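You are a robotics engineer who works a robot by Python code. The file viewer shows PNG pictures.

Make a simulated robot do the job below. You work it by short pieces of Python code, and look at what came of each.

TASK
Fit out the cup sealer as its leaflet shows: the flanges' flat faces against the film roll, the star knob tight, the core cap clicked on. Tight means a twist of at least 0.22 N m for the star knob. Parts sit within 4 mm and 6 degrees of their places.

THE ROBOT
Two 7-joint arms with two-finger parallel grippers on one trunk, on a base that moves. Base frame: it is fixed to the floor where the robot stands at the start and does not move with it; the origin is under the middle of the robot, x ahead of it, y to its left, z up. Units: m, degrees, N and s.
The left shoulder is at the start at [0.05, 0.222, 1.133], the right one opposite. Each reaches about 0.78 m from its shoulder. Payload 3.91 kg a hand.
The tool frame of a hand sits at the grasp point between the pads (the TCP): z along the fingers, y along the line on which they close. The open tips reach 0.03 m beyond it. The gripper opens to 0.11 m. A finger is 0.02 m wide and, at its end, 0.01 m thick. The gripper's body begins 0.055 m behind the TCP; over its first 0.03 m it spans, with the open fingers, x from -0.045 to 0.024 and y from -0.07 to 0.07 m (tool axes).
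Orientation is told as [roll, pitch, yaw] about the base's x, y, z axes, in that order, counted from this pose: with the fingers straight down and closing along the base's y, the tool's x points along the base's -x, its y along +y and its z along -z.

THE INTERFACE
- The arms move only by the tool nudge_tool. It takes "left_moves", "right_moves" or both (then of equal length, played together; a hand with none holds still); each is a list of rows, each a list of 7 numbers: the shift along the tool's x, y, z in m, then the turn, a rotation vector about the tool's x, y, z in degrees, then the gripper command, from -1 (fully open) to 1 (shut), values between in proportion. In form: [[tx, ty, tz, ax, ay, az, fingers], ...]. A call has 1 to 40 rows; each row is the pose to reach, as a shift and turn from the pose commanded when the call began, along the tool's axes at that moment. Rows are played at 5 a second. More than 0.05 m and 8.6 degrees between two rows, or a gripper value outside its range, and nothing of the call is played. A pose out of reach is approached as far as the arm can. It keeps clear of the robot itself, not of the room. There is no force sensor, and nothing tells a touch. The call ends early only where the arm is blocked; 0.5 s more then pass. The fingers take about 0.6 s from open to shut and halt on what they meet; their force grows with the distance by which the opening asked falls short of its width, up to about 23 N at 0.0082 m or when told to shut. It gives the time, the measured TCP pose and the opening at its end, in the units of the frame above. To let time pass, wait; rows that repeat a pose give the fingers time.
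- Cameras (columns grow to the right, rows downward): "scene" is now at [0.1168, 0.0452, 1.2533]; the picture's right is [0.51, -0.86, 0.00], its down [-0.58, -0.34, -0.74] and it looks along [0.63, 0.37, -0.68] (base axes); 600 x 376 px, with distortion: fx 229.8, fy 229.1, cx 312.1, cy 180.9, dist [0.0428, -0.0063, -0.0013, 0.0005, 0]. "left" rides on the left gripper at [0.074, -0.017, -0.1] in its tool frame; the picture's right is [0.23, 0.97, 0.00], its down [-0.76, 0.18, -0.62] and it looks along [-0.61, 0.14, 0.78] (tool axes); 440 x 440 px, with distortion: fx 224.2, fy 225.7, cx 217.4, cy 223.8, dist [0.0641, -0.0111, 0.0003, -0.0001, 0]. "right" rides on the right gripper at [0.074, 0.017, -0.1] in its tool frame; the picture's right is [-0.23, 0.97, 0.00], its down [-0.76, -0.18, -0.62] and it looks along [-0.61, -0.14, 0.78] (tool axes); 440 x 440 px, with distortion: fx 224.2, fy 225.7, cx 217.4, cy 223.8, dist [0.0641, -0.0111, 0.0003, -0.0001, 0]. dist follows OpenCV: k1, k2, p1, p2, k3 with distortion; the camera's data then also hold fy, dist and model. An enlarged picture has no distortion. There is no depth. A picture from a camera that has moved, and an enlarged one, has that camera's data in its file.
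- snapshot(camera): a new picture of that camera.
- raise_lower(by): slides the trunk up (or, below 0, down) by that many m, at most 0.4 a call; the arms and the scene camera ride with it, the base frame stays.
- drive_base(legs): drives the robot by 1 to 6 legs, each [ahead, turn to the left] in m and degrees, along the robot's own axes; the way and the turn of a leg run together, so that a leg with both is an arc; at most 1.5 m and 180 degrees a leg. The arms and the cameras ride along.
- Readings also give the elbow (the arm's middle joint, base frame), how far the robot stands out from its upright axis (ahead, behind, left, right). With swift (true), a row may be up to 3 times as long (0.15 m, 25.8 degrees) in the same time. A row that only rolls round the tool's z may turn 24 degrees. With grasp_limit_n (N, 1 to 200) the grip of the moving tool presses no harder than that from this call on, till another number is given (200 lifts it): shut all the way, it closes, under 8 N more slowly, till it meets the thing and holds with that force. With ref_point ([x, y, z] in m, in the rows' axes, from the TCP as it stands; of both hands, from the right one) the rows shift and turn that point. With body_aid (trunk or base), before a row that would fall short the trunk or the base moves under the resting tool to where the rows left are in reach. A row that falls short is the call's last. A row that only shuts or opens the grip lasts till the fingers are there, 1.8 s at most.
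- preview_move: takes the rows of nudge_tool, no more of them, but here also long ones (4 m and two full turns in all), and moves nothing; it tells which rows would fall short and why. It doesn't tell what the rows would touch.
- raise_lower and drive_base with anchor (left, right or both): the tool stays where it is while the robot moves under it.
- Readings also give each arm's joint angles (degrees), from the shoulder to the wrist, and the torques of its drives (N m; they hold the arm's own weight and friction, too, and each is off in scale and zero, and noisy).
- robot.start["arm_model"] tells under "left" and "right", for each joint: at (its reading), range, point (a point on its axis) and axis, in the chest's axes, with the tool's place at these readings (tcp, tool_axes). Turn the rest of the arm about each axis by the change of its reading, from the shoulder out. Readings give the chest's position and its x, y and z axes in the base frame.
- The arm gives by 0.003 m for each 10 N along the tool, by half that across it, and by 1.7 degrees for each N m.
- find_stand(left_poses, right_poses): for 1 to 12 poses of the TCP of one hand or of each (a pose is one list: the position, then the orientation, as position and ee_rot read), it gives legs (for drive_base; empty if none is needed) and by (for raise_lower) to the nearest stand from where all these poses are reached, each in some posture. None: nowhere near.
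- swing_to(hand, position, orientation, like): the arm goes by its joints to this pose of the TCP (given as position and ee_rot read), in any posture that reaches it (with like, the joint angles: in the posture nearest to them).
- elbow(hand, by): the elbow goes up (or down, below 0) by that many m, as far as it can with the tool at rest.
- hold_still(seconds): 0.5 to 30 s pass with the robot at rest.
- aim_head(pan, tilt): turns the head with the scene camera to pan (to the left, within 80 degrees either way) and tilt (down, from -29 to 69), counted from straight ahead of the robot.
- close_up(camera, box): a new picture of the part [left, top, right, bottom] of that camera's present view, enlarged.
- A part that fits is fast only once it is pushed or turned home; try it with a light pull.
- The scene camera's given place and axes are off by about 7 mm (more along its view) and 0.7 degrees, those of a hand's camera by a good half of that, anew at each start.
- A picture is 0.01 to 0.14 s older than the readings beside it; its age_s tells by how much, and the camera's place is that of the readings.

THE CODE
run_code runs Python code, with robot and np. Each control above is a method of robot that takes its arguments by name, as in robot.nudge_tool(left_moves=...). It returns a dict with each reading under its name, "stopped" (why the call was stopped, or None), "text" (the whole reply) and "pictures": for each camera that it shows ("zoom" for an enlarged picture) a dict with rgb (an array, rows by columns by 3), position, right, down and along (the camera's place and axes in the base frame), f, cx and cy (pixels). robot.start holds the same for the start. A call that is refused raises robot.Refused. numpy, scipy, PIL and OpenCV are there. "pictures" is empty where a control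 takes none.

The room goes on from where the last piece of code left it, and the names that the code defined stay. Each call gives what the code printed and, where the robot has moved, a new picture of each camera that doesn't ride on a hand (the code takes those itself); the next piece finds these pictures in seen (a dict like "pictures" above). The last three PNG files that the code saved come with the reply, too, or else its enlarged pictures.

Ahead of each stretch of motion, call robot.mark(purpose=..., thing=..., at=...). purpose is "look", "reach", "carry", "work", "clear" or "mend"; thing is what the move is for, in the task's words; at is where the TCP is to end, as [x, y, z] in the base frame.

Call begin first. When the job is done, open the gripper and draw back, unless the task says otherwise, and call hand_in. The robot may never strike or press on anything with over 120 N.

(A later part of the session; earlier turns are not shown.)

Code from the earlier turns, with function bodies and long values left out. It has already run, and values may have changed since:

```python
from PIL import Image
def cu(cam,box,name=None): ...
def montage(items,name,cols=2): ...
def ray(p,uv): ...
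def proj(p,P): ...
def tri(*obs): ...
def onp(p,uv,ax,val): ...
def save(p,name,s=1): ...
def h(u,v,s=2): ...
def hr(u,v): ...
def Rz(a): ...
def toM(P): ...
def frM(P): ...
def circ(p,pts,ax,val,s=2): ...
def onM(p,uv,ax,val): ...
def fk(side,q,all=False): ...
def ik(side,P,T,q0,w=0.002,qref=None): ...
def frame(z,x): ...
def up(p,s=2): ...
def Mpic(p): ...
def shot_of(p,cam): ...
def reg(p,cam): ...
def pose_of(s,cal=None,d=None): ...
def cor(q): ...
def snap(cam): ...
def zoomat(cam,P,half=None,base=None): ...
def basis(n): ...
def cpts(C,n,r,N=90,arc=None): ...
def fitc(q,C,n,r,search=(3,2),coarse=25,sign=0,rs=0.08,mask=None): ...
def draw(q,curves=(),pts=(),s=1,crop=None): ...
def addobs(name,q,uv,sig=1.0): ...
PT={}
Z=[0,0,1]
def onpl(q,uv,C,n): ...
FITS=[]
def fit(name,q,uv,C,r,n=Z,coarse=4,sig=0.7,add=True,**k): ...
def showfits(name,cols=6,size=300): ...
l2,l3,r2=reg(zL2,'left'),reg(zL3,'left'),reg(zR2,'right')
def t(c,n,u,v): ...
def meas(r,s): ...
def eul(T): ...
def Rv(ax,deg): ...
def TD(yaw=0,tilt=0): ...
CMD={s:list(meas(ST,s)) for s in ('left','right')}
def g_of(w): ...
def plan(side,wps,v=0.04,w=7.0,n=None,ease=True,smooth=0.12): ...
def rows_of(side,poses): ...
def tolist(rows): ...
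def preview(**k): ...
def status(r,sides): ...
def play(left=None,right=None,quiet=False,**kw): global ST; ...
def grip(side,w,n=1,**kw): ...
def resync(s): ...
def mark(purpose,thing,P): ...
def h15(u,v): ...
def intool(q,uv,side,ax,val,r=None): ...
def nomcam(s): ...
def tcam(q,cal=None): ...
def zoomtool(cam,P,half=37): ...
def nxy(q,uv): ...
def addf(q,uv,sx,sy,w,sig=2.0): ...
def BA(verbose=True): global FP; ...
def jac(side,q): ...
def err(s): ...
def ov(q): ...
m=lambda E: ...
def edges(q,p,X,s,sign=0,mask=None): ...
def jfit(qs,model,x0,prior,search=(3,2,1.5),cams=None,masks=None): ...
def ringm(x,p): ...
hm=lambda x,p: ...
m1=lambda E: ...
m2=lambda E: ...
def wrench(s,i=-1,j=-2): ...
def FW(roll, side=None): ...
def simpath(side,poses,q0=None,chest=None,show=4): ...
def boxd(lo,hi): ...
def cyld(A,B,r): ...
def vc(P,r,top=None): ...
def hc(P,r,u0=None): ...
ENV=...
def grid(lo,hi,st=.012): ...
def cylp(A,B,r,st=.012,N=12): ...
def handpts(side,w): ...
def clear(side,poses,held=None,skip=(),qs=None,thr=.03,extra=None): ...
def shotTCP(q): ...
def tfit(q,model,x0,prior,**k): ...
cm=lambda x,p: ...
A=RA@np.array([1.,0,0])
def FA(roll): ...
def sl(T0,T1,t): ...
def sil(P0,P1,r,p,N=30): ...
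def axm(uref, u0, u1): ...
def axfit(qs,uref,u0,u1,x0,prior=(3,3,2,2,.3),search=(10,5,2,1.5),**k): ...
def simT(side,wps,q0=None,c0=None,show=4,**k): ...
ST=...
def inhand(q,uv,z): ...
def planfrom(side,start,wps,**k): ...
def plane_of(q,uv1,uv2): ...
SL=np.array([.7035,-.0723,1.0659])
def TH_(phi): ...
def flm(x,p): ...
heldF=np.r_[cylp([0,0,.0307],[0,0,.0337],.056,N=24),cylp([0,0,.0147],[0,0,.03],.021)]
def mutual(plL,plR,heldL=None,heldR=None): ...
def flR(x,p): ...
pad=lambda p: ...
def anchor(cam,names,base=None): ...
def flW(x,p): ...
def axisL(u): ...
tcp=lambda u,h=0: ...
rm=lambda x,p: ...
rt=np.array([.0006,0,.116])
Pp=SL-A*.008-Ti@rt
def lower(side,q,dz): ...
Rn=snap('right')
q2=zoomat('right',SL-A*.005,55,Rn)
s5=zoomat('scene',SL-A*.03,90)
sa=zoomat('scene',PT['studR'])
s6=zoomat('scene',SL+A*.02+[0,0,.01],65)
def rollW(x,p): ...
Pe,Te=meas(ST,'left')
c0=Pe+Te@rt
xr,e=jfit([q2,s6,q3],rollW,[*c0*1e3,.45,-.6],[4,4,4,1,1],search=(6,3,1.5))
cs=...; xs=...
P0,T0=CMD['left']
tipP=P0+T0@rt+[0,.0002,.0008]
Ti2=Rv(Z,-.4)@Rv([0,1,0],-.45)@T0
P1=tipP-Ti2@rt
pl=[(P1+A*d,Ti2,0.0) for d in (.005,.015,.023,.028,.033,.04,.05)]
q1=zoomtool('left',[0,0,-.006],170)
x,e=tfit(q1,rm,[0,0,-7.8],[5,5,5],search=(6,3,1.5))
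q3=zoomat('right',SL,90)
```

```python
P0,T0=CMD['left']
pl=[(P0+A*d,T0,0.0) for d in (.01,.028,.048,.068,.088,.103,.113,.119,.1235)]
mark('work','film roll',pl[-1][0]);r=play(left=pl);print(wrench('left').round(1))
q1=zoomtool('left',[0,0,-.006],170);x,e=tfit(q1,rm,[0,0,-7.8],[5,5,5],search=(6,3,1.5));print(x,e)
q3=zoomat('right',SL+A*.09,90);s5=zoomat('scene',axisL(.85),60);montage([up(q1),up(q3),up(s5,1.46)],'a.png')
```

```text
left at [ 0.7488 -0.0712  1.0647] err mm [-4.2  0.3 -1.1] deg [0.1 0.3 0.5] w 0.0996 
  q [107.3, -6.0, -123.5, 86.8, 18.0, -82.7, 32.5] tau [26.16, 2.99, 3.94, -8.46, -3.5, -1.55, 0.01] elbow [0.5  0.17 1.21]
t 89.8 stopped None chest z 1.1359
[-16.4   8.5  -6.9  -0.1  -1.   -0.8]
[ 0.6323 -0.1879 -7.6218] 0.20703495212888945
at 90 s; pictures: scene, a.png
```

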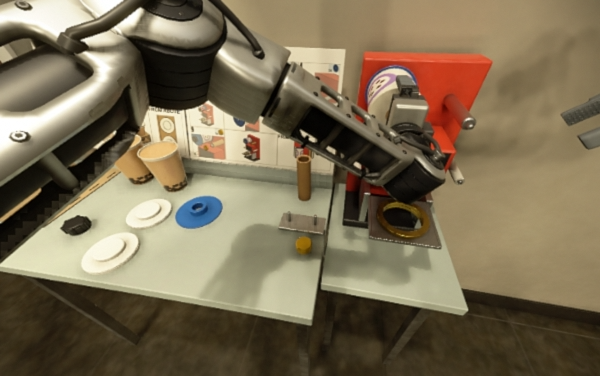

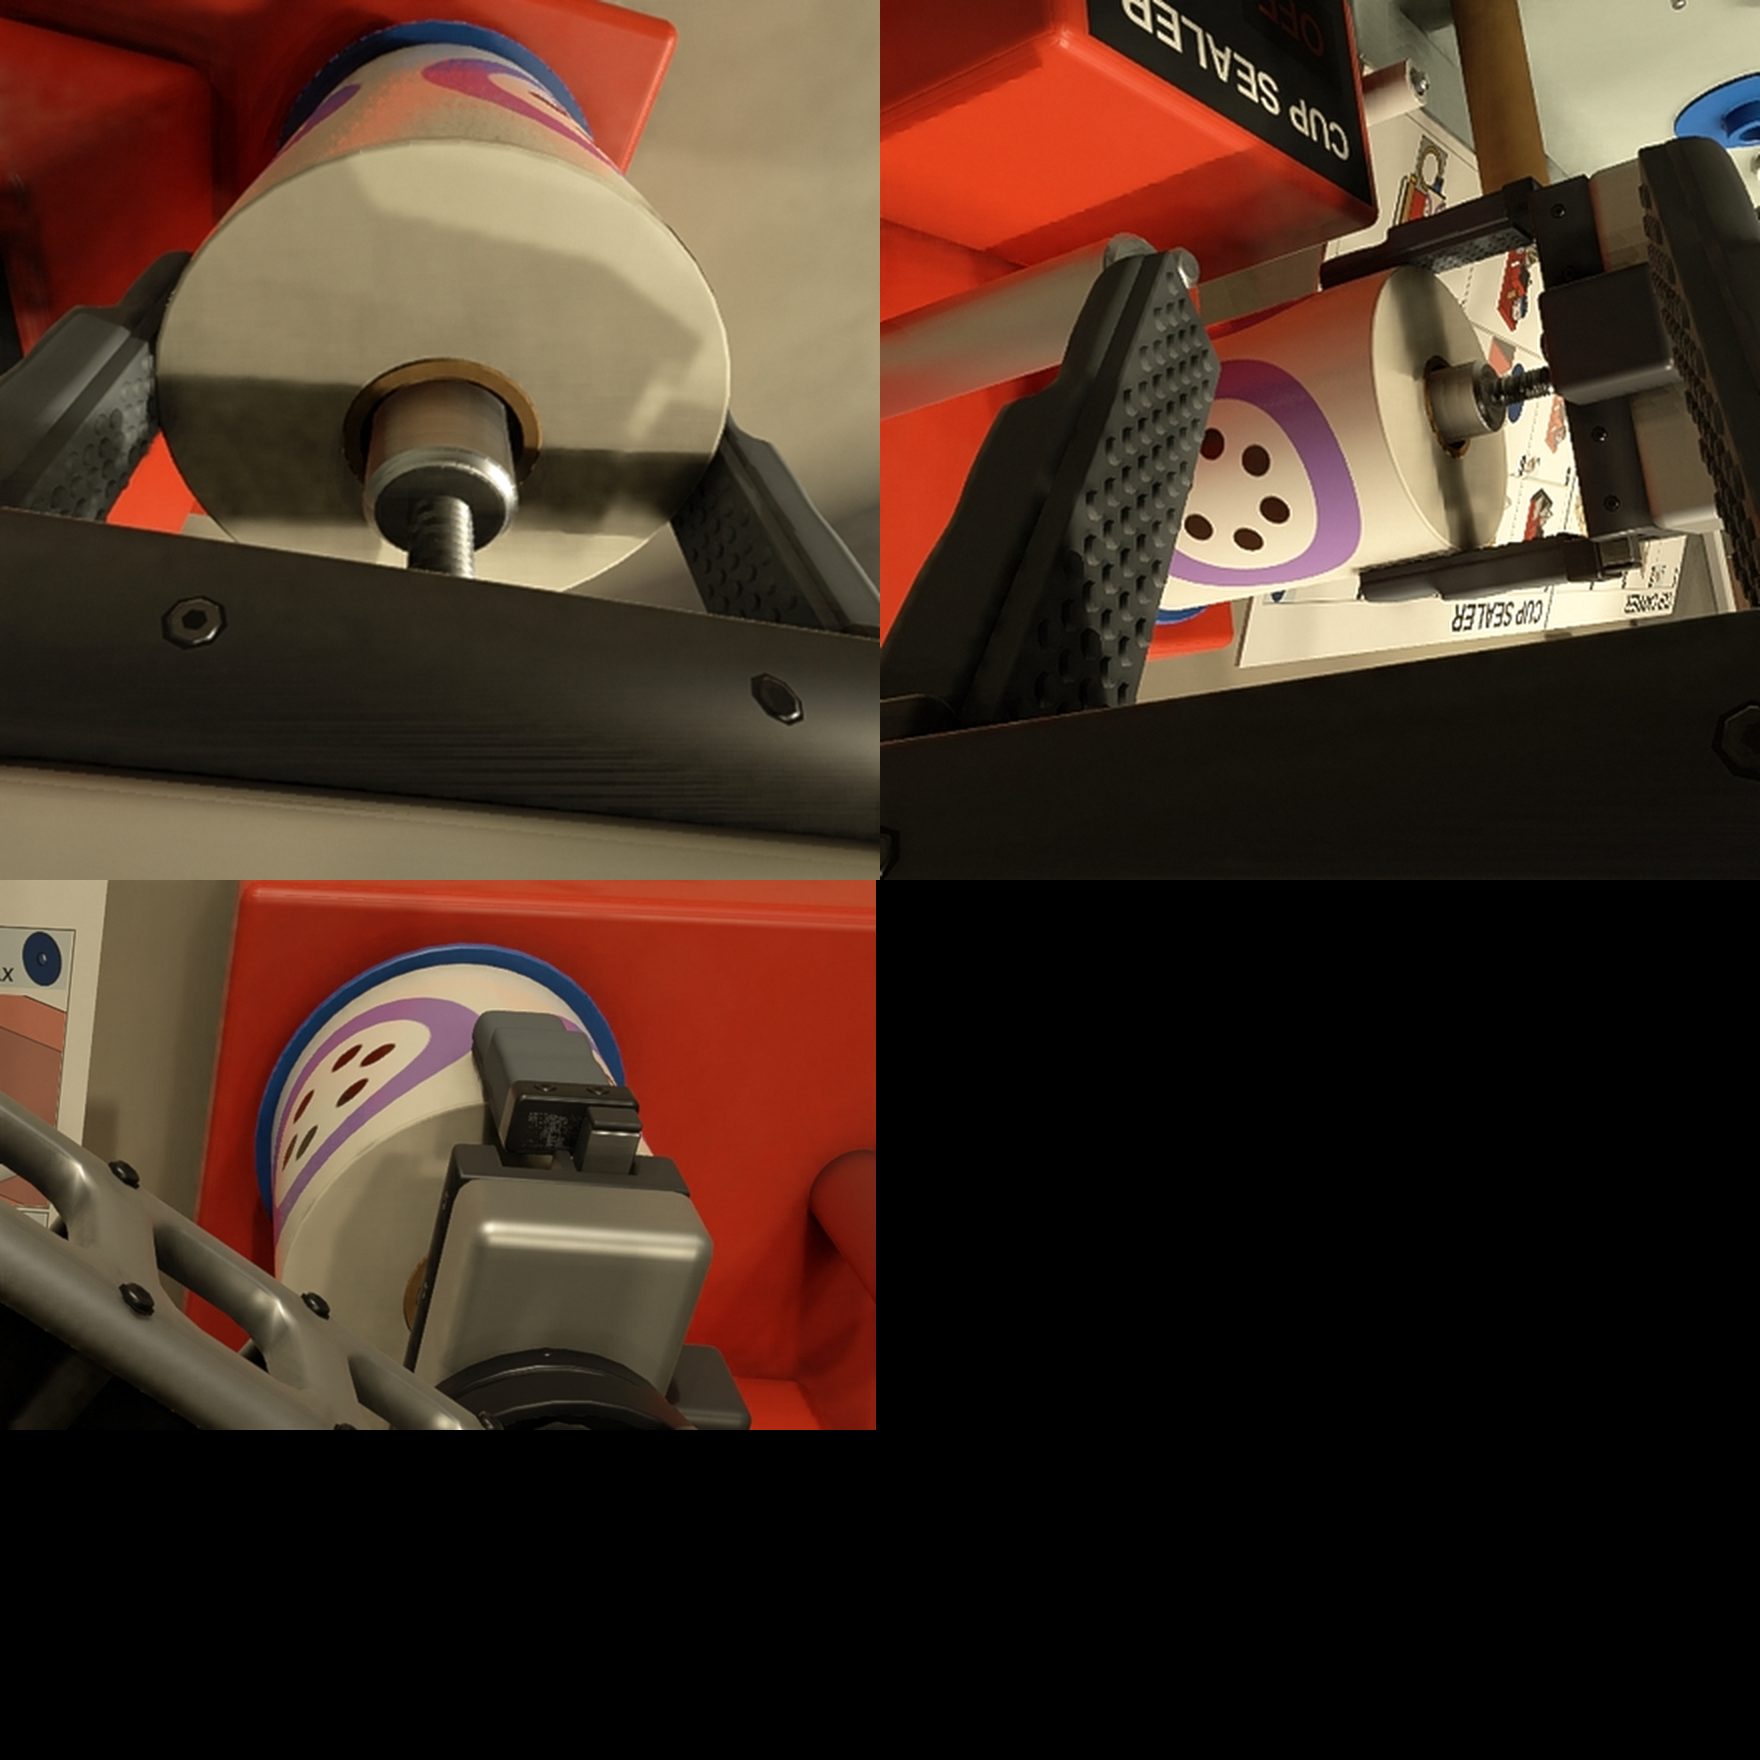

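```python
q4=zoomtool('left',[0,0,-.018],60)
o,d=ray(tcam(q1),h(441,507));print('spindle end in tool',o+d*((.0006-o[0])/d[0]))
xe,e=tfit(q4,lambda x,p:[cpts(x[:3]*1e-3,Z,.0125,90)],[.6,0,-22.5],[.5,.5,4],search=(12,6,3,1.5));print(xe,e)
def rim(rad_):
    def m(x,p):
        C=axisL(x[0]*1e-3)+[0,x[1]*1e-3,x[2]*1e-3];c=cpts(C,A,rad_,180);w=p['position']-C;w-=A*(w@A);k=np.argmin((c-C)@w);return [np.roll(c,-k,0)[55:125]]
    return m
for nm,rd,u0 in (('roll far',.0501,867),('flange back',.056,871)):
    x,e=jfit([s5,q1],rim(rd),[u0,0,0],[5,1,1],search=(3,2,1.5));print(nm,x,e)
Image.fromarray(draw(q4,[proj(tcam(q4),cpts(xe[:3]*1e-3,Z,.0125))],s=2)).save('a.png');robot.snapshot(camera='left');
```

```text
spindle end in tool [ 0.0006 -0.0003 -0.0239]
[  0.1093  -0.3313 -23.2747] 0.41427511111050996
roll far [870.082    0.468   -0.5837] 0.2507962043044084
flange back [874.1061  -0.2145  -1.7569] 0.2609779295755814
at 90 s; pictures: a.png
```

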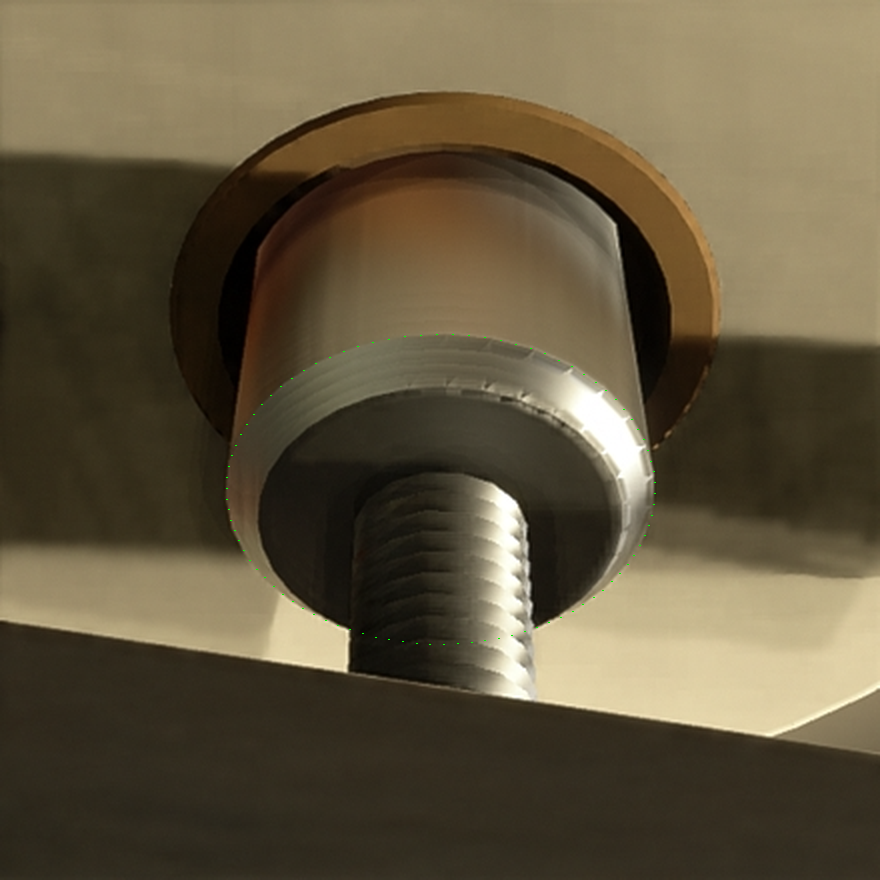

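```python
ENV['rollOn']=cyld(axisL(.743),axisL(.868),.0502)
sc=zoomat('scene',[.72,.5,.9],60)
f1=fit('cup1',l3,h(733,812),[0,0,.935],.045,coarse=6,rs=.1,add=False)
print(f1['C'],f1['r']);showfits('b.png');save(sc,'a.png',2);robot.snapshot(camera='left');
```

```text
[0.7418 0.5948 0.935 ] 0.04337118496462762
at 90 s; pictures: b.png, a.png
```

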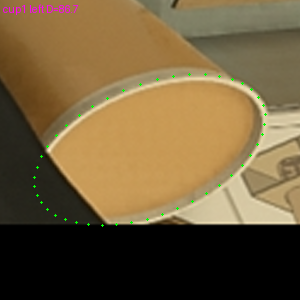

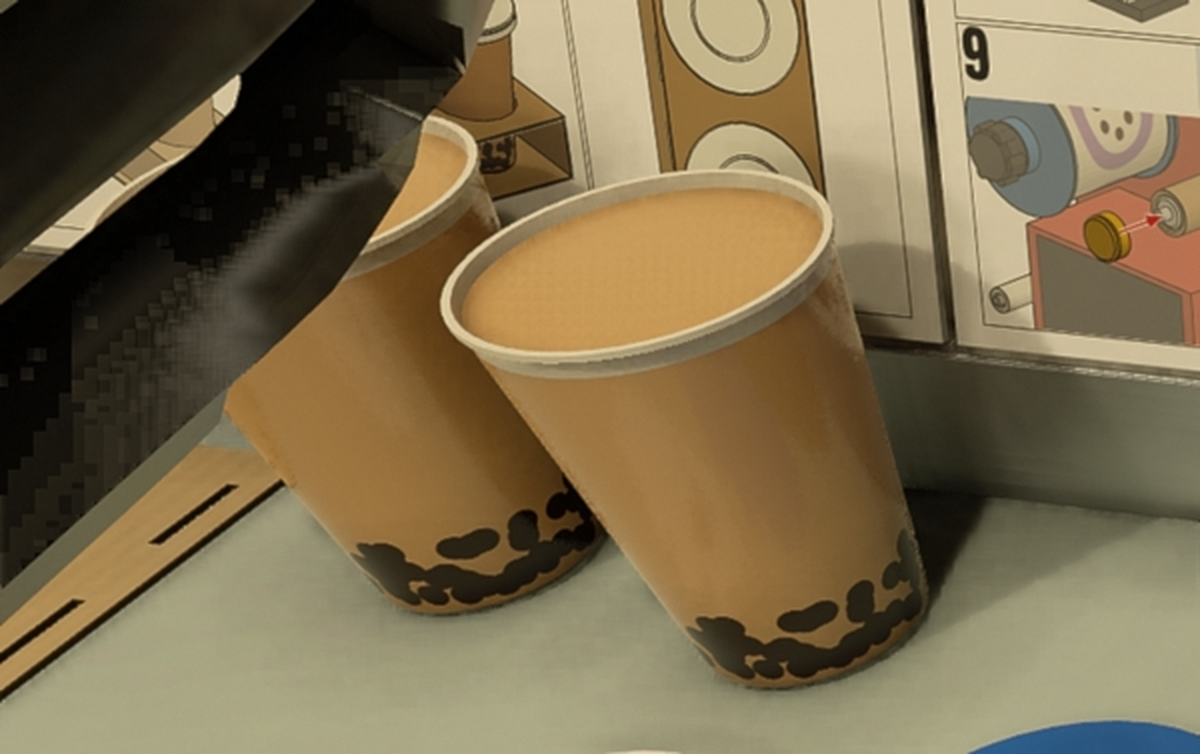

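```python
Pb=np.array([onpl(sc,h(*uv),[0,0,.8015],Z) for uv in ((728,678),(790,688),(860,670),(920,622))])[:,:2]
Aq=np.c_[2*Pb,np.ones(4)];xx=np.linalg.lstsq(Aq,(Pb**2).sum(1),rcond=None)[0];print(xx[:2],np.sqrt(xx[2]+xx[0]**2+xx[1]**2))
for zt in (.915,.92,.925,.93):
    f=fitc(sc,onpl(sc,h(640,262),[0,0,zt],Z),Z,.046,coarse=4,rs=.06);print(zt,f['C'],f['r'])
ENV['cup1']=vc([.735,.483,.93],.05);ENV['cup2']=vc([.747,.60,.93],.05)
fB=PT['discB'].copy();Tk=TD(40);P0,T0=CMD['left'];Pa=fB+[0,0,.066]
pl=[(P0-A*.004,T0,.11),(P0-A*.004,T0,.11),(P0-A*.015,T0,.11),(P0-A*.04,T0,.11)]
pl+=planfrom('left',pl[-1],[(P0-A*.075,T0,.11),([.64,.04,1.05],sl(T0,Tk,.25),.1),([.62,.22,.99],sl(T0,Tk,.7),.07),(Pa+[-.005,-.01,.03],Tk,.062),(Pa,Tk,.062)],v=.045,w=7.5,smooth=.08)
plL=pl;qL=simpath('left',pl,show=3);clear('left',pl+[(fB+[0,0,.031],Tk,.056)],qs=qL+[qL[-1]]);preview(left=pl);print(len(pl))
for rl in (-30,-50):
  Ti=FA(rl);p2,q2_=simT('left',[(fB+[0,0,.09],Tk),([.62,.2,1.0],sl(Tk,Ti,.4)),([.63,.02,1.06],sl(Tk,Ti,.9)),(SL-A*.045,Ti),(SL+A*.01,Ti)],qL[-1],c0=(fB+[0,0,.031],Tk),show=3)
```

```text
[0.7412 0.4873] 0.028789605509353916
0.915 [0.7564 0.5047 0.915 ] 0.046662329275193044
0.92 [0.7497 0.4973 0.92  ] 0.04596989434400289
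0.925 [0.7429 0.4899 0.925 ] 0.04527533360193689
0.93 [0.7362 0.4825 0.93  ] 0.04457410447151502
0 [ 0.749 -0.072  1.066] [ 107.   -6. -124.   87.   17.  -83.   33.] 0.0 0.0 [0.5  0.17 1.21]
3 [ 0.713 -0.072  1.066] [ 109.   -6. -123.   95.   18.  -89.   34.] 0.0 0.0 [0.5  0.17 1.22]
6 [ 0.665 -0.033  1.06 ] [ 108.   -2. -117.  106.   25. -104.   41.] 0.0 0.0 [0.5  0.19 1.22]
9 [0.644 0.033 1.05 ] [ 103.    8. -109.  113.   33. -114.   52.] 0.0 0.0 [0.51 0.24 1.2 ]
12 [0.634 0.094 1.032] [ 103.   17. -106.  116.   46. -114.   66.] 0.0 0.0 [0.5  0.28 1.19]
15 [0.627 0.154 1.012] [  98.   29.  -99.  117.   55. -112.   73.] 0.0 0.0 [0.48 0.34 1.17]
18 [0.623 0.214 0.989] [  95.   43.  -93.  115.   64. -106.   77.] 0.0 0.0 [0.45 0.4  1.15]
21 [0.636 0.281 0.95 ] [ 89.  54. -90. 106.  72. -95.  74.] 0.0 0.0 [0.41 0.44 1.13]
24 [0.653 0.349 0.902] [ 82.  59. -87.  87.  83. -86.  66.] 0.0 0.0 [0.39 0.46 1.11]
26 [0.66  0.368 0.87 ] [ 79.  58. -87.  80.  85. -82.  62.] 0.0 0.0 [0.39 0.46 1.1 ]
clearance mm: [(-1, 'fing', 'flB', 27), (3, 'fing', 'table', 27), (5, 'fing', 'rollOn', 0), (6, 'fing', 'hubB', 27), (7, 'fing', 'box', 0), (8, 'body', 'studL', 0), (30, 'body', 'spL', 0)]
every row is in reach
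27
0 [0.66  0.368 0.857] [ 77.  58. -88.  79.  85. -80.  62.] 0.0 0.0 [0.39 0.46 1.1 ]
3 [0.647 0.314 0.928] [ 84.  60. -87. 101.  75. -85.  74.] 0.0 0.0 [0.38 0.46 1.12]
6 [0.629 0.235 0.977] [ 89.  55. -88. 120.  60. -92.  87.] 0.0 0.0 [0.41 0.45 1.13]
9 [0.622 0.161 1.013] [  93.   42.  -92.  128.   46. -102.   93.] 0.0 0.0 [0.45 0.4  1.15]
12 [0.626 0.093 1.036] [  96.   28. -100.  128.   30. -107.   93.] 0.0 0.0 [0.49 0.34 1.16]
15 [0.634 0.018 1.056] [ 100.   13. -108.  121.   18. -109.   89.] 0.0 0.0 [0.51 0.26 1.18]
18 [ 0.675 -0.066  1.065] [ 100.   -0. -112.  103.   11. -100.   85.] 0.0 0.0 [0.51 0.19 1.18]
20 [ 0.713 -0.072  1.066] [ 100.   -1. -113.   95.   10.  -92.   84.] 0.0 0.0 [0.51 0.19 1.18]
0 [0.66  0.368 0.856] [ 77.  58. -88.  79.  85. -80.  62.] 0.0 0.0 [0.39 0.46 1.1 ]
3 [0.649 0.321 0.924] [ 84.  60. -87.  98.  76. -86.  72.] 0.0 0.0 [0.38 0.46 1.12]
6 [0.632 0.251 0.968] [ 89.  54. -89. 116.  63. -94.  81.] 0.0 0.0 [0.41 0.44 1.13]
9 [0.623 0.184 1.004] [  94.   43.  -93.  125.   51. -103.   85.] 0.0 0.0 [0.45 0.4  1.15]
12 [0.624 0.123 1.026] [  97.   30.  -99.  127.   39. -109.   84.] 0.0 0.0 [0.48 0.35 1.17]
15 [0.628 0.063 1.046] [ 101.   18. -107.  125.   27. -110.   80.] 0.0 0.0 [0.5  0.29 1.19]
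18 [ 0.644 -0.014  1.061] [ 104.    5. -113.  115.   19. -107.   74.] 0.0 0.0 [0.51 0.22 1.2 ]
21 [ 0.7   -0.072  1.066] [ 104.   -3. -117.   97.   14.  -94.   68.] 0.0 0.0 [0.51 0.18 1.2 ]
22 [ 0.713 -0.072  1.066] [ 104.   -3. -117.   95.   14.  -91.   68.] 0.0 0.0 [0.51 0.18 1.2 ]
at 90 s; pictures: scene
```

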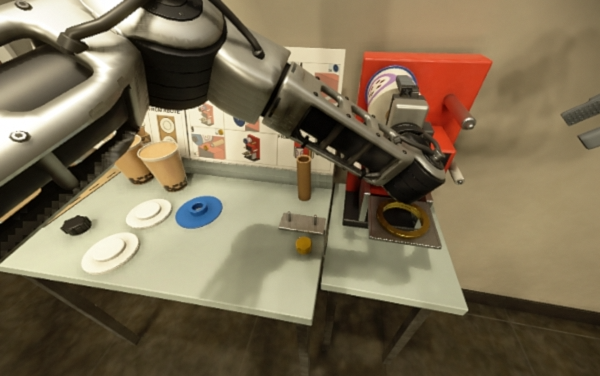

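```python
ENV['cup1']=vc([.742,.488,.926],.047)
plL[0]=(P0-A*.002,T0,0.0);plL[1]=(P0-A*.002,T0,.11)
mark('reach','flange',Pa);r=play(left=plL)
Ln=snap('left');q1=zoomat('left',fB,110,Ln)
f1=fit('discB',q1,None,fB,.0563,coarse=12,rs=.01,sig=1.5);f2=fit('hubB',q1,None,fB+[0,0,.016],.0134,coarse=8,rs=.01,add=False)
print(f1['C'],f2['C']);showfits('a.png',size=440)
q3=zoomat('right',axisL(.745),50);s5=zoomat('scene',axisL(.76),60);montage([up(q3),up(s5,1.46)],'b.png')
def endW(x,p):
    C=axisL(x[0]*1e-3)+[0,x[1]*1e-3,x[2]*1e-3];return [cpts(C,A,.0499,180),cpts(C,A,.018,60)]
print(jfit([q3,s5],endW,[743,0,-.5],[5,1,1],search=(5,3,1.5)))
```

```text
left at [0.6611 0.369  0.8698] err mm [ 0.8  0.6 -0.5] deg [-0.2  0.2  0. ] w 0.0628 
  q [93.0, 56.8, -109.2, 79.7, 95.0, -74.1, 62.0] tau [17.57, -0.46, 3.66, -0.23, -0.03, 0.01, 0.09] elbow [0.4  0.45 1.14]
t 95.9 stopped None chest z 1.1358
[0.6611 0.369  0.8043] [0.661  0.3688 0.8203]
(array([742.2191,   0.0673,  -1.4138]), np.float64(0.4881884668187373))
at 96 s; pictures: scene, a.png, b.png
```

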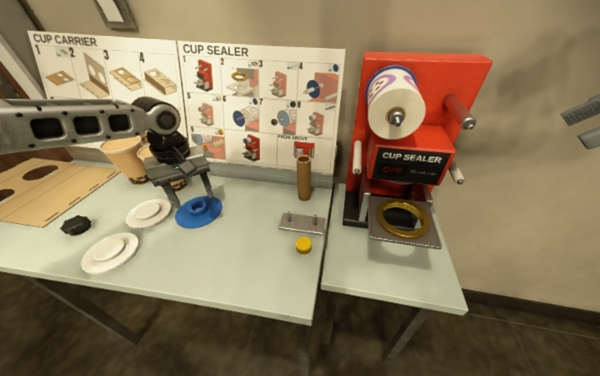

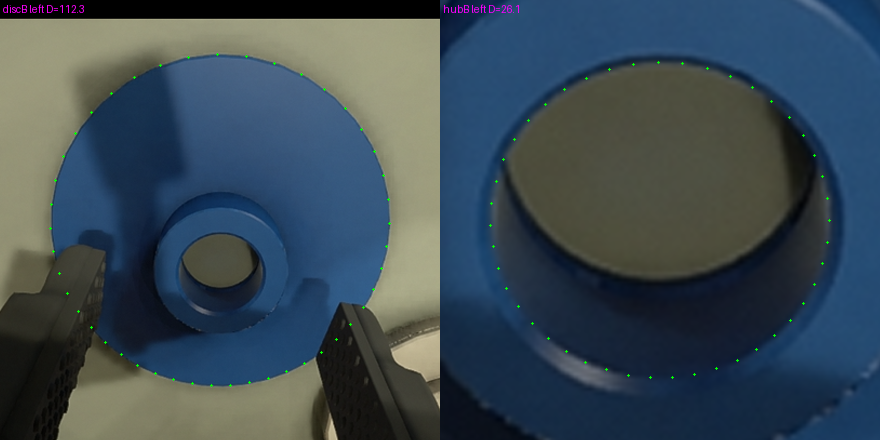

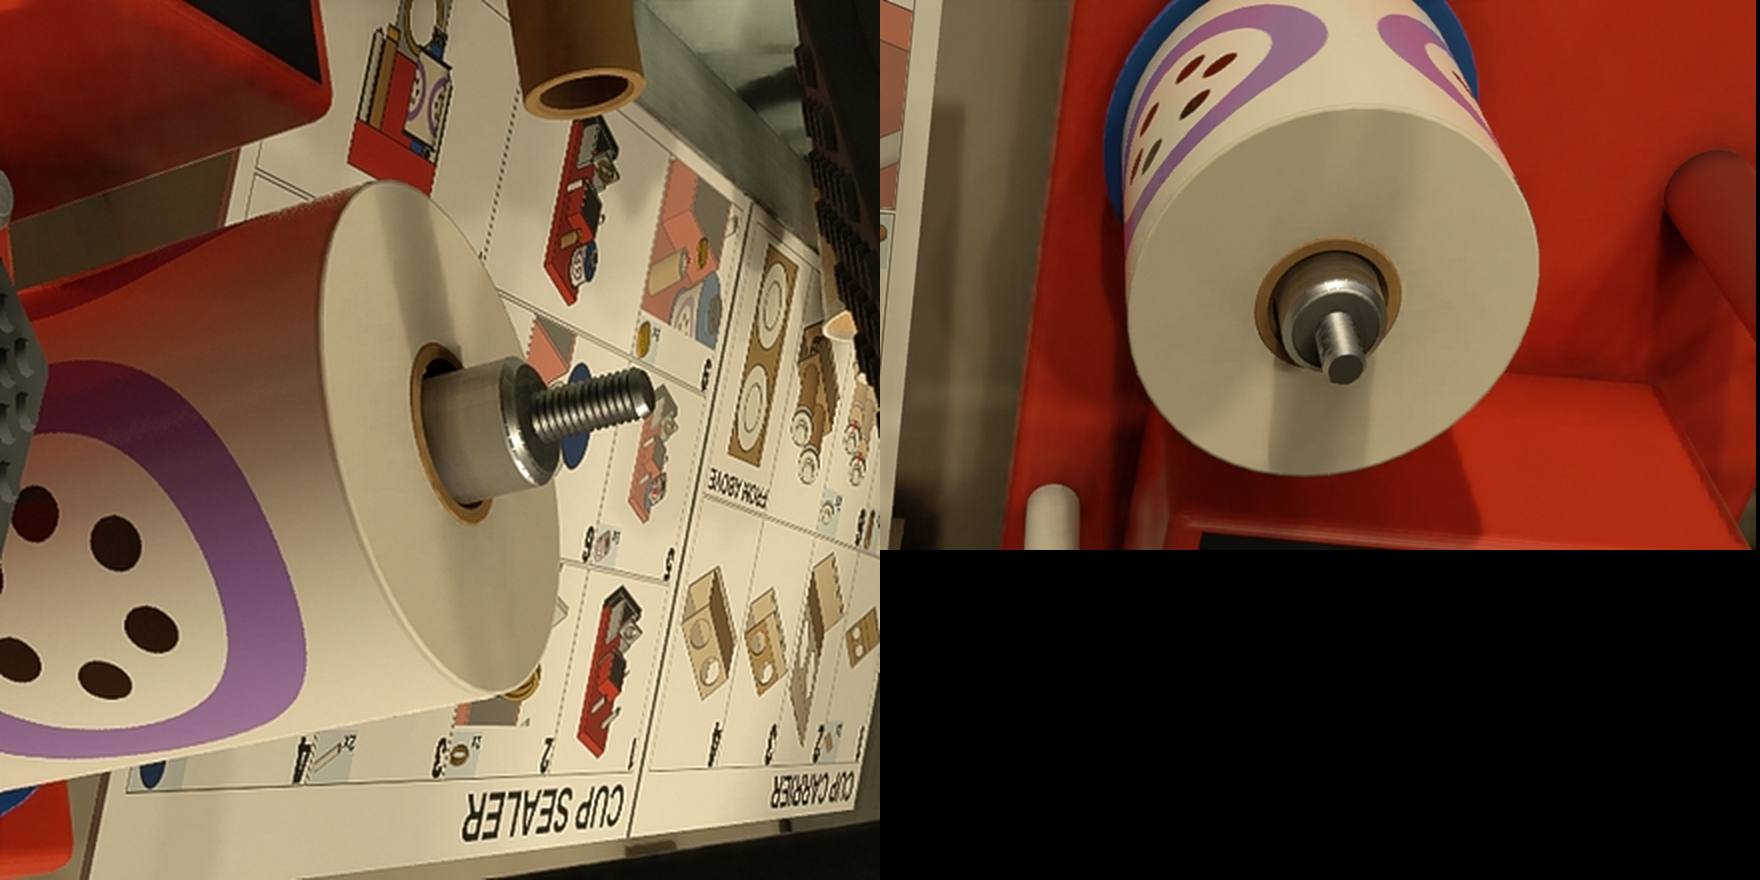

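```python
addobs('studL',q3,h(645,391),1.5);addobs('studL',s5,h(1346-880,369,1.46),1.)
Pe,Te=shotTCP(q1);ct=Te.T@(f1['C']-Pe);print(ct)
Pg=CMD['left'][0]+Tk@(ct-[0,0,.031])
mark('reach','flange',Pg)
r=play(left=plan('left',[(Pg,Tk,.056)],v=.02))
q1=zoomtool('left',[0,0,.03],125)
x,e=tfit(q1,flm,[0,0,31,0,0],[5,5,5,1,1],search=(8,4,2,1.5));print(x,e)
Image.fromarray(draw(q1,[proj(tcam(q1),c) for c in flm(x,0)],s=2)).save('a.png')
if np.linalg.norm(err('left'))<.004 and e<.6 and abs(x[0])<3 and abs(x[1])<4:
    r=grip('left',0.0)
    q1=zoomtool('left',[0,0,.03],125);xB,e=tfit(q1,flm,[0,0,31,0,0],[5,5,5,1,1],search=(8,4,2,1.5));print(xB,e)
BA(['studL','spLe'])
```

```text
[-0.0001  0.0005  0.0665]
left at [0.6599 0.3698 0.8347] err mm [-0.2  1.  -0.1] deg [-0.1  0.2  0. ] w 0.0563 
  q [88.5, 55.5, -109.3, 77.7, 93.9, -69.8, 61.7] tau [16.94, -0.19, 3.61, -0.52, 0.12, -0.03, 0.02] elbow [0.4  0.45 1.12]
t 97.2 stopped None chest z 1.1358
[-0.353   0.1029 31.4295 -0.5783 -0.5523] 0.3698943983841008
left at [0.66   0.3699 0.8346] err mm [-0.   1.1 -0.2] deg [-0.1  0.2  0. ] w 0.0409 
  q [88.4, 55.5, -109.3, 77.7, 93.9, -69.8, 61.6] tau [16.89, -0.24, 3.52, -0.47, 0.15, -0.02, 0.04] elbow [0.4  0.45 1.12]
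t 97.7 stopped None chest z 1.1358
[-0.3021 -0.1486 31.6958 -0.7138  0.2047] 0.26200149401645223
rms 0.48 0.95 shot rms 0.37 finger [0.0097 0.0007 0.0288] outliers [('trayFL', 0, [0.6, -3.6])]
scene [ 0.8  2.1 13.5] [ 0.15  0.13 -0.2 ] sd [0.8 1.1 0.8] [0.12 0.08 0.08]
left [-0.5  1.8 10.3] [-0.21 -0.03  0.05] sd [0.3 0.4 0.5] [0.09 0.09 0.07]
right [ 3.1 -1.   0.8] [ 0.04 -0.07  0.27] sd [0.2 0.4 0.5] [0.08 0.07 0.06]
studL [ 0.7034 -0.0722  1.0657] [0.4 0.4 0.5]
spLe [ 0.726  -0.072   1.0657] [0.7 0.5 0.6]
at 98 s; pictures: scene, a.png
```

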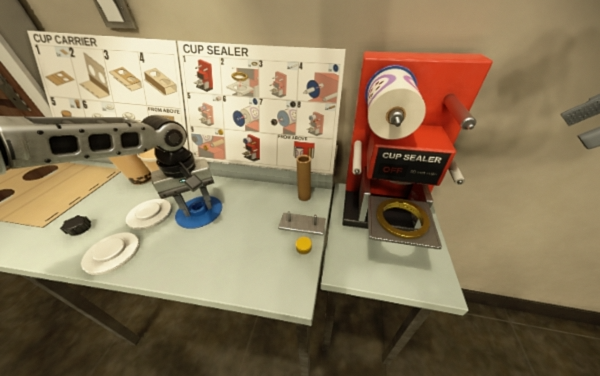

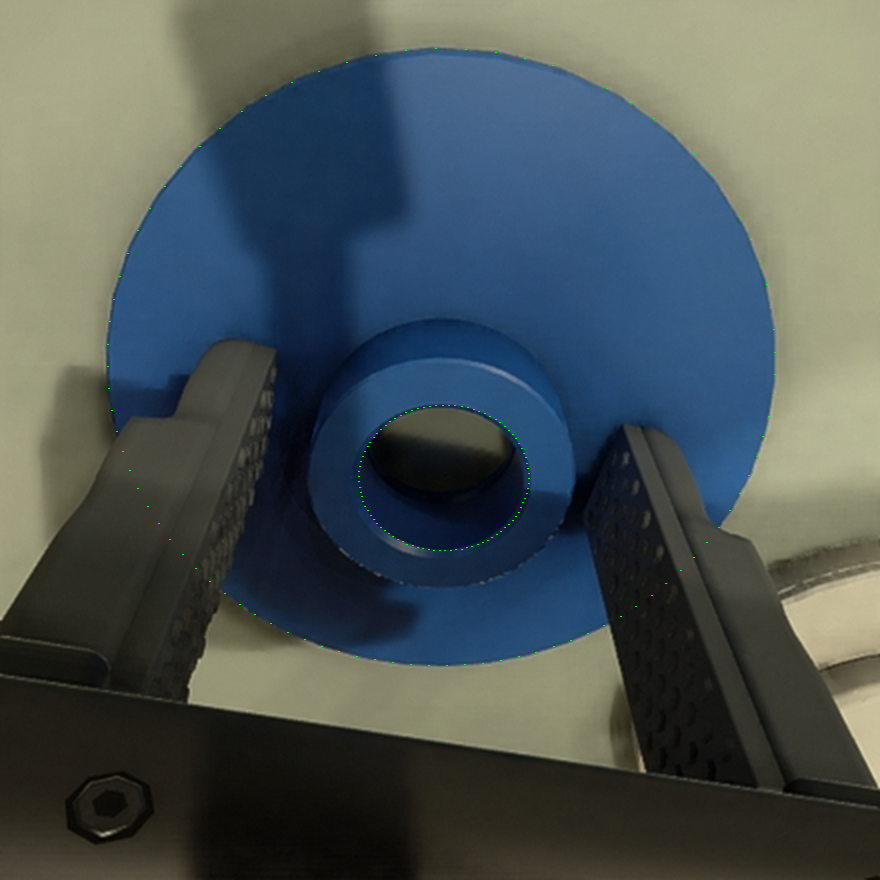

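```python
del ENV['flB'],ENV['hubB']
ftB=np.array([-.0003,0,.035]);Ti=FA(-50);Pp=SL-A*.008-Ti@ftB;P0=CMD['left'][0]
pl=plan('left',[(P0+[-.003,-.003,.06],Tk),([.62,.22,1.0],sl(Tk,Ti,.38)),([.625,.04,1.055],sl(Tk,Ti,.88)),(Pp-A*.015,Ti),(Pp,Ti)],v=.04,w=7,smooth=.08)
q_=simpath('left',pl,show=0);clear('left',[(P,T,.041) for P,T,w in pl],heldF,qs=q_);rr=preview(left=pl);print(len(pl))
if 'every row' in rr['text']:
    mark('carry','flange',Pp);r=play(left=pl)
    q1=zoomtool('left',[0,0,.03],125);xB,e=tfit(q1,flm,xB,[5,5,5,1,1],search=(5,3,1.5));print(xB,e)
    Rn=snap('right');q2=zoomat('right',SL-A*.005,55,Rn);s5=zoomat('scene',SL-A*.01,70)
    montage([draw(q1,[proj(tcam(q1),c) for c in flm(xB,0)],s=2),up(q2),up(s5,1.46)],'a.png')
```

```text
clearance mm: [(10, 'held', 'table', 0), (11, 'held', 'studL', 21), (13, 'fing', 'table', 0), (20, 'fing', 'studL', 21)]
every row is in reach
22
left at [ 0.6599 -0.0712  1.0655] err mm [-0.6  1.2 -0.2] deg [-0.3  0.2  0. ] w 0.0409 
  q [113.9, -8.9, -123.0, 104.5, 25.2, -97.6, 80.0] tau [16.36, 2.66, 2.72, -2.61, -1.12, -0.69, 0.09] elbow [0.49 0.16 1.25]
t 102.5 stopped None chest z 1.136
[-0.3559 -0.0201 31.3053 -0.3954 -0.1078] 0.3151866199330142
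at 103 s; pictures: scene, a.png
```

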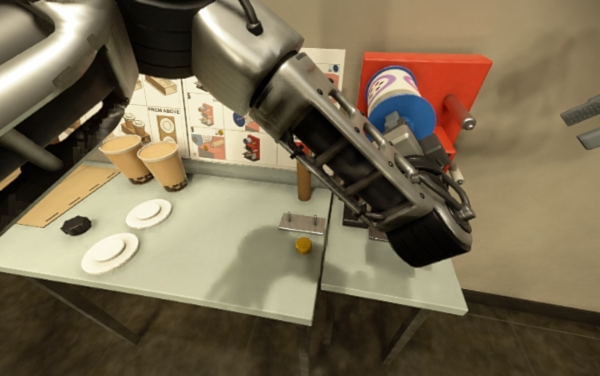

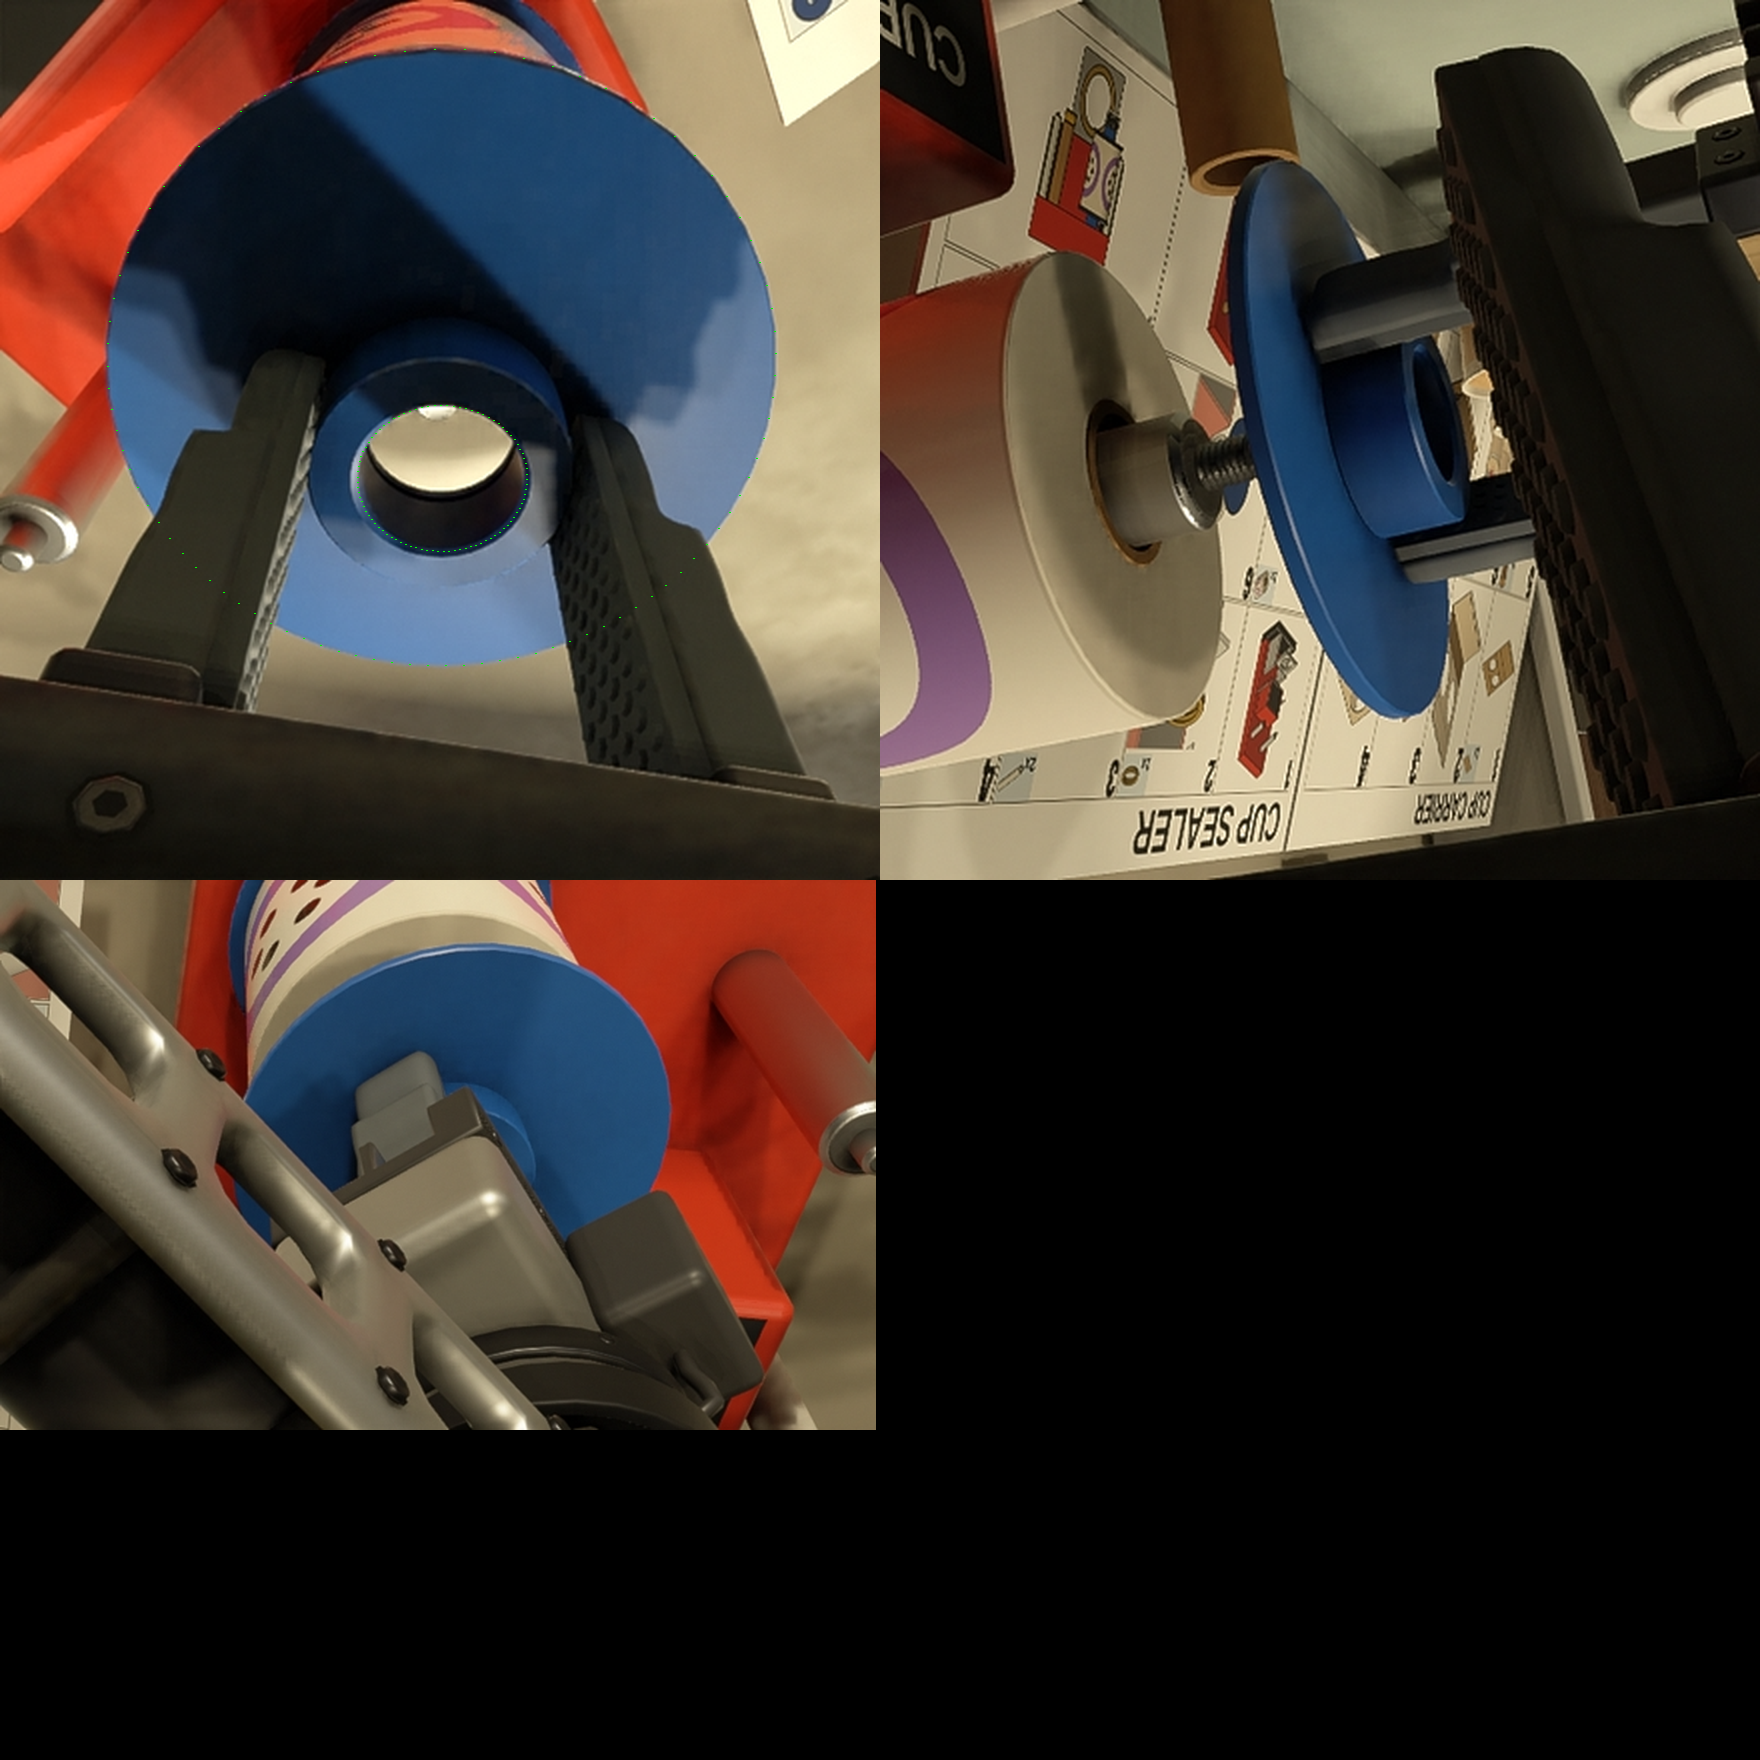

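```python
def fl2W(x,p):
    n=np.array([1,np.radians(x[3]),np.radians(x[4])]);n/=np.linalg.norm(n);C=x[:3]*1e-3
    return [cpts(C,n,.056,180)]
Pe,Te=meas(ST,'left');c0=Pe+Te@(xB[:3]*1e-3);print(c0)
anchor('scene',['cap']);FITS.clear()
sa=zoomat('scene',PT['studR']);fit('studR',sa,None,PT['studR'],.0032,n=A,coarse=5,rs=.02,sig=1.5,search=(2,1.5));anchor('right',['cap'],Rn);FITS.clear()
addobs('spLe',q2,h(1198-880,470),3);BA(False)
xf,e=jfit([q2,s5],fl2W,[*c0*1e3,.45,0],[4,4,4,1,1],search=(4,2,1.5));print(xf,e)
xe,e=jfit([q2,s5],endW,[742.5,0,-.7],[2,1,1],search=(3,2,1.5),masks=[None,lambda E:E[:,1]<45]);print(xe,e)
print(axisL(xf[0]*1e-3),'stud in left',inhand(q1,h(437,404),.043))
montage([draw(q,[proj(cor(q),c) for c in fl2W(xf,0)+endW(xe,0)],s=s) for q,s in ((q2,2),(s5,1.46))],'a.png')
```

```text
[ 0.6912 -0.0712  1.0656]
rms 0.47 0.94 shot rms 0.36 finger [0.0097 0.0008 0.0288] outliers [('trayFL', 0, [0.6, -3.6])]
[ 691.9724  -72.6341 1065.9794    0.3723    0.2654] 0.32042949641239027
[743.0378   0.3316  -1.8361] 0.28680213148441724
[ 0.692  -0.0724  1.0659] stud in left [-0.0007 -0.0006  0.043 ]
at 103 s; pictures: a.png
```

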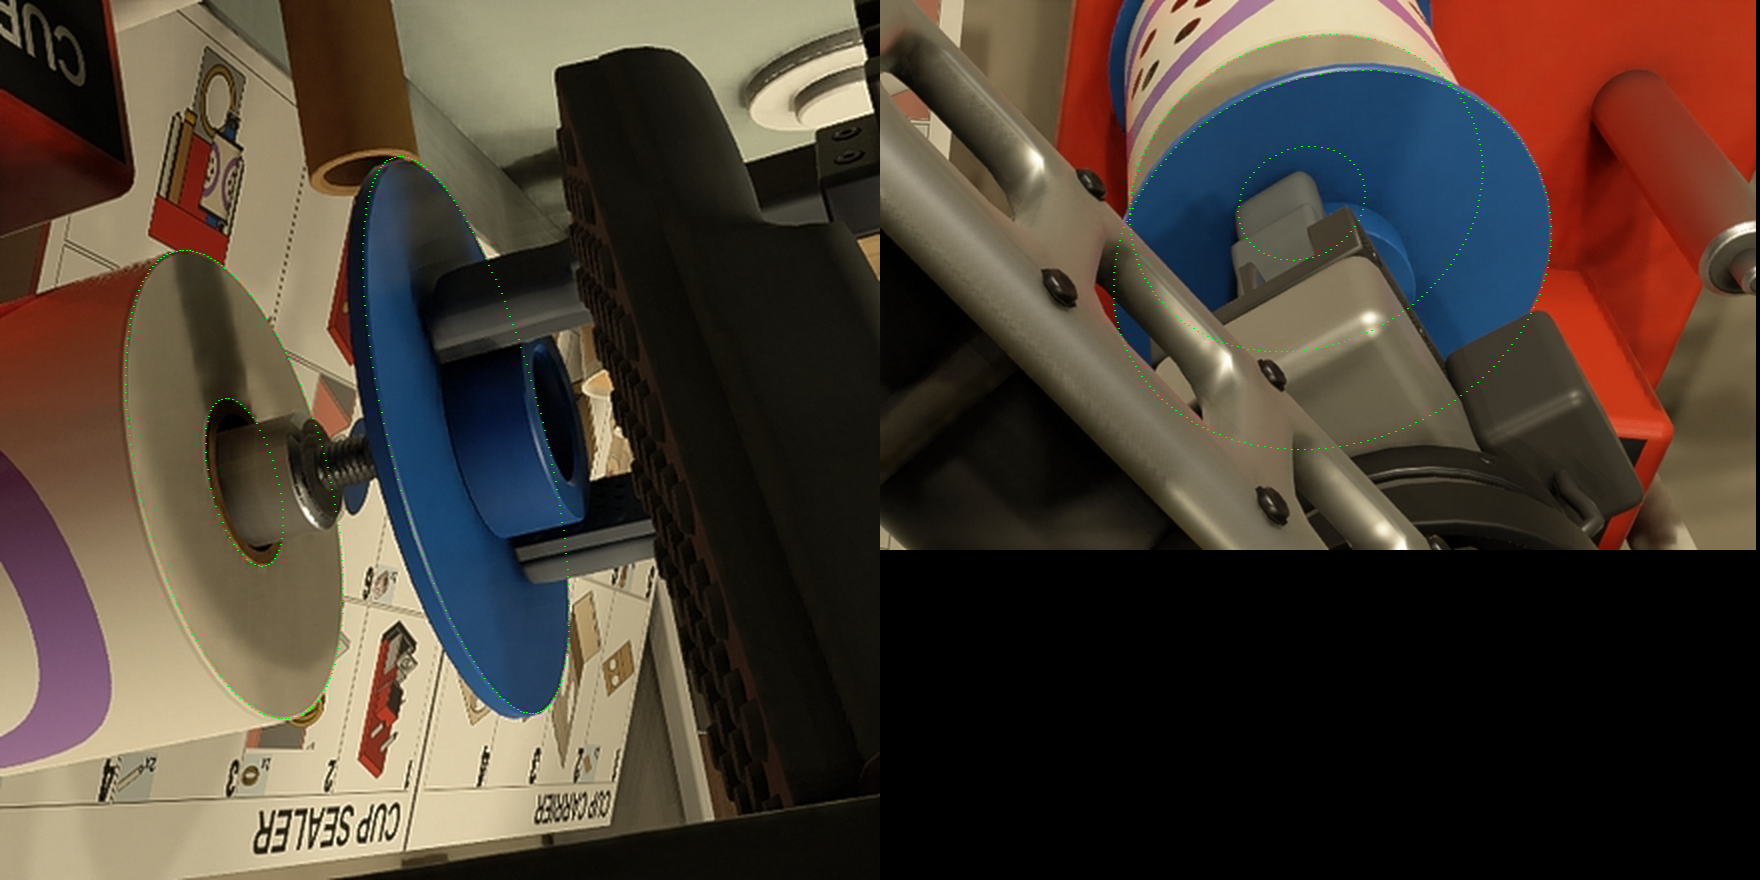

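```python
P0=CMD['left'][0]+[0,.0001,-.0008]
pl=[(P0+A*d,Ti,0.0) for d in (.005,.016,.025,.03,.035,.041,.046,.05)]
mark('work','flange',pl[-1][0]);r=play(left=pl);print(wrench('left').round(1))
q1=zoomtool('left',[0,0,.03],125);x,e=tfit(q1,flm,xB,[5,5,5,1,1],search=(5,3,1.5));print(x,e)
q2=zoomat('right',axisL(.735),50);q4=zoomtool('left',[0,0,.012],50)
montage([up(q1),up(q2),up(q4)],'a.png')
```

```text
left at [ 0.7078 -0.0725  1.0642] err mm [-2.7 -0.6 -0.7] deg [-0.3  0.2  0.1] w 0.0409 
  q [111.1, -7.2, -124.1, 95.7, 21.7, -89.5, 76.7] tau [17.91, 3.04, 2.64, -6.09, -1.09, -0.68, -0.02] elbow [0.5  0.16 1.23]
t 104.4 stopped None chest z 1.1346
[-11.3   9.3  -0.8  -0.1  -0.1  -1.8]
[-0.3723 -0.031  31.2571 -0.1411 -0.1271] 0.2864341948744953
at 104 s; pictures: scene, a.png
```

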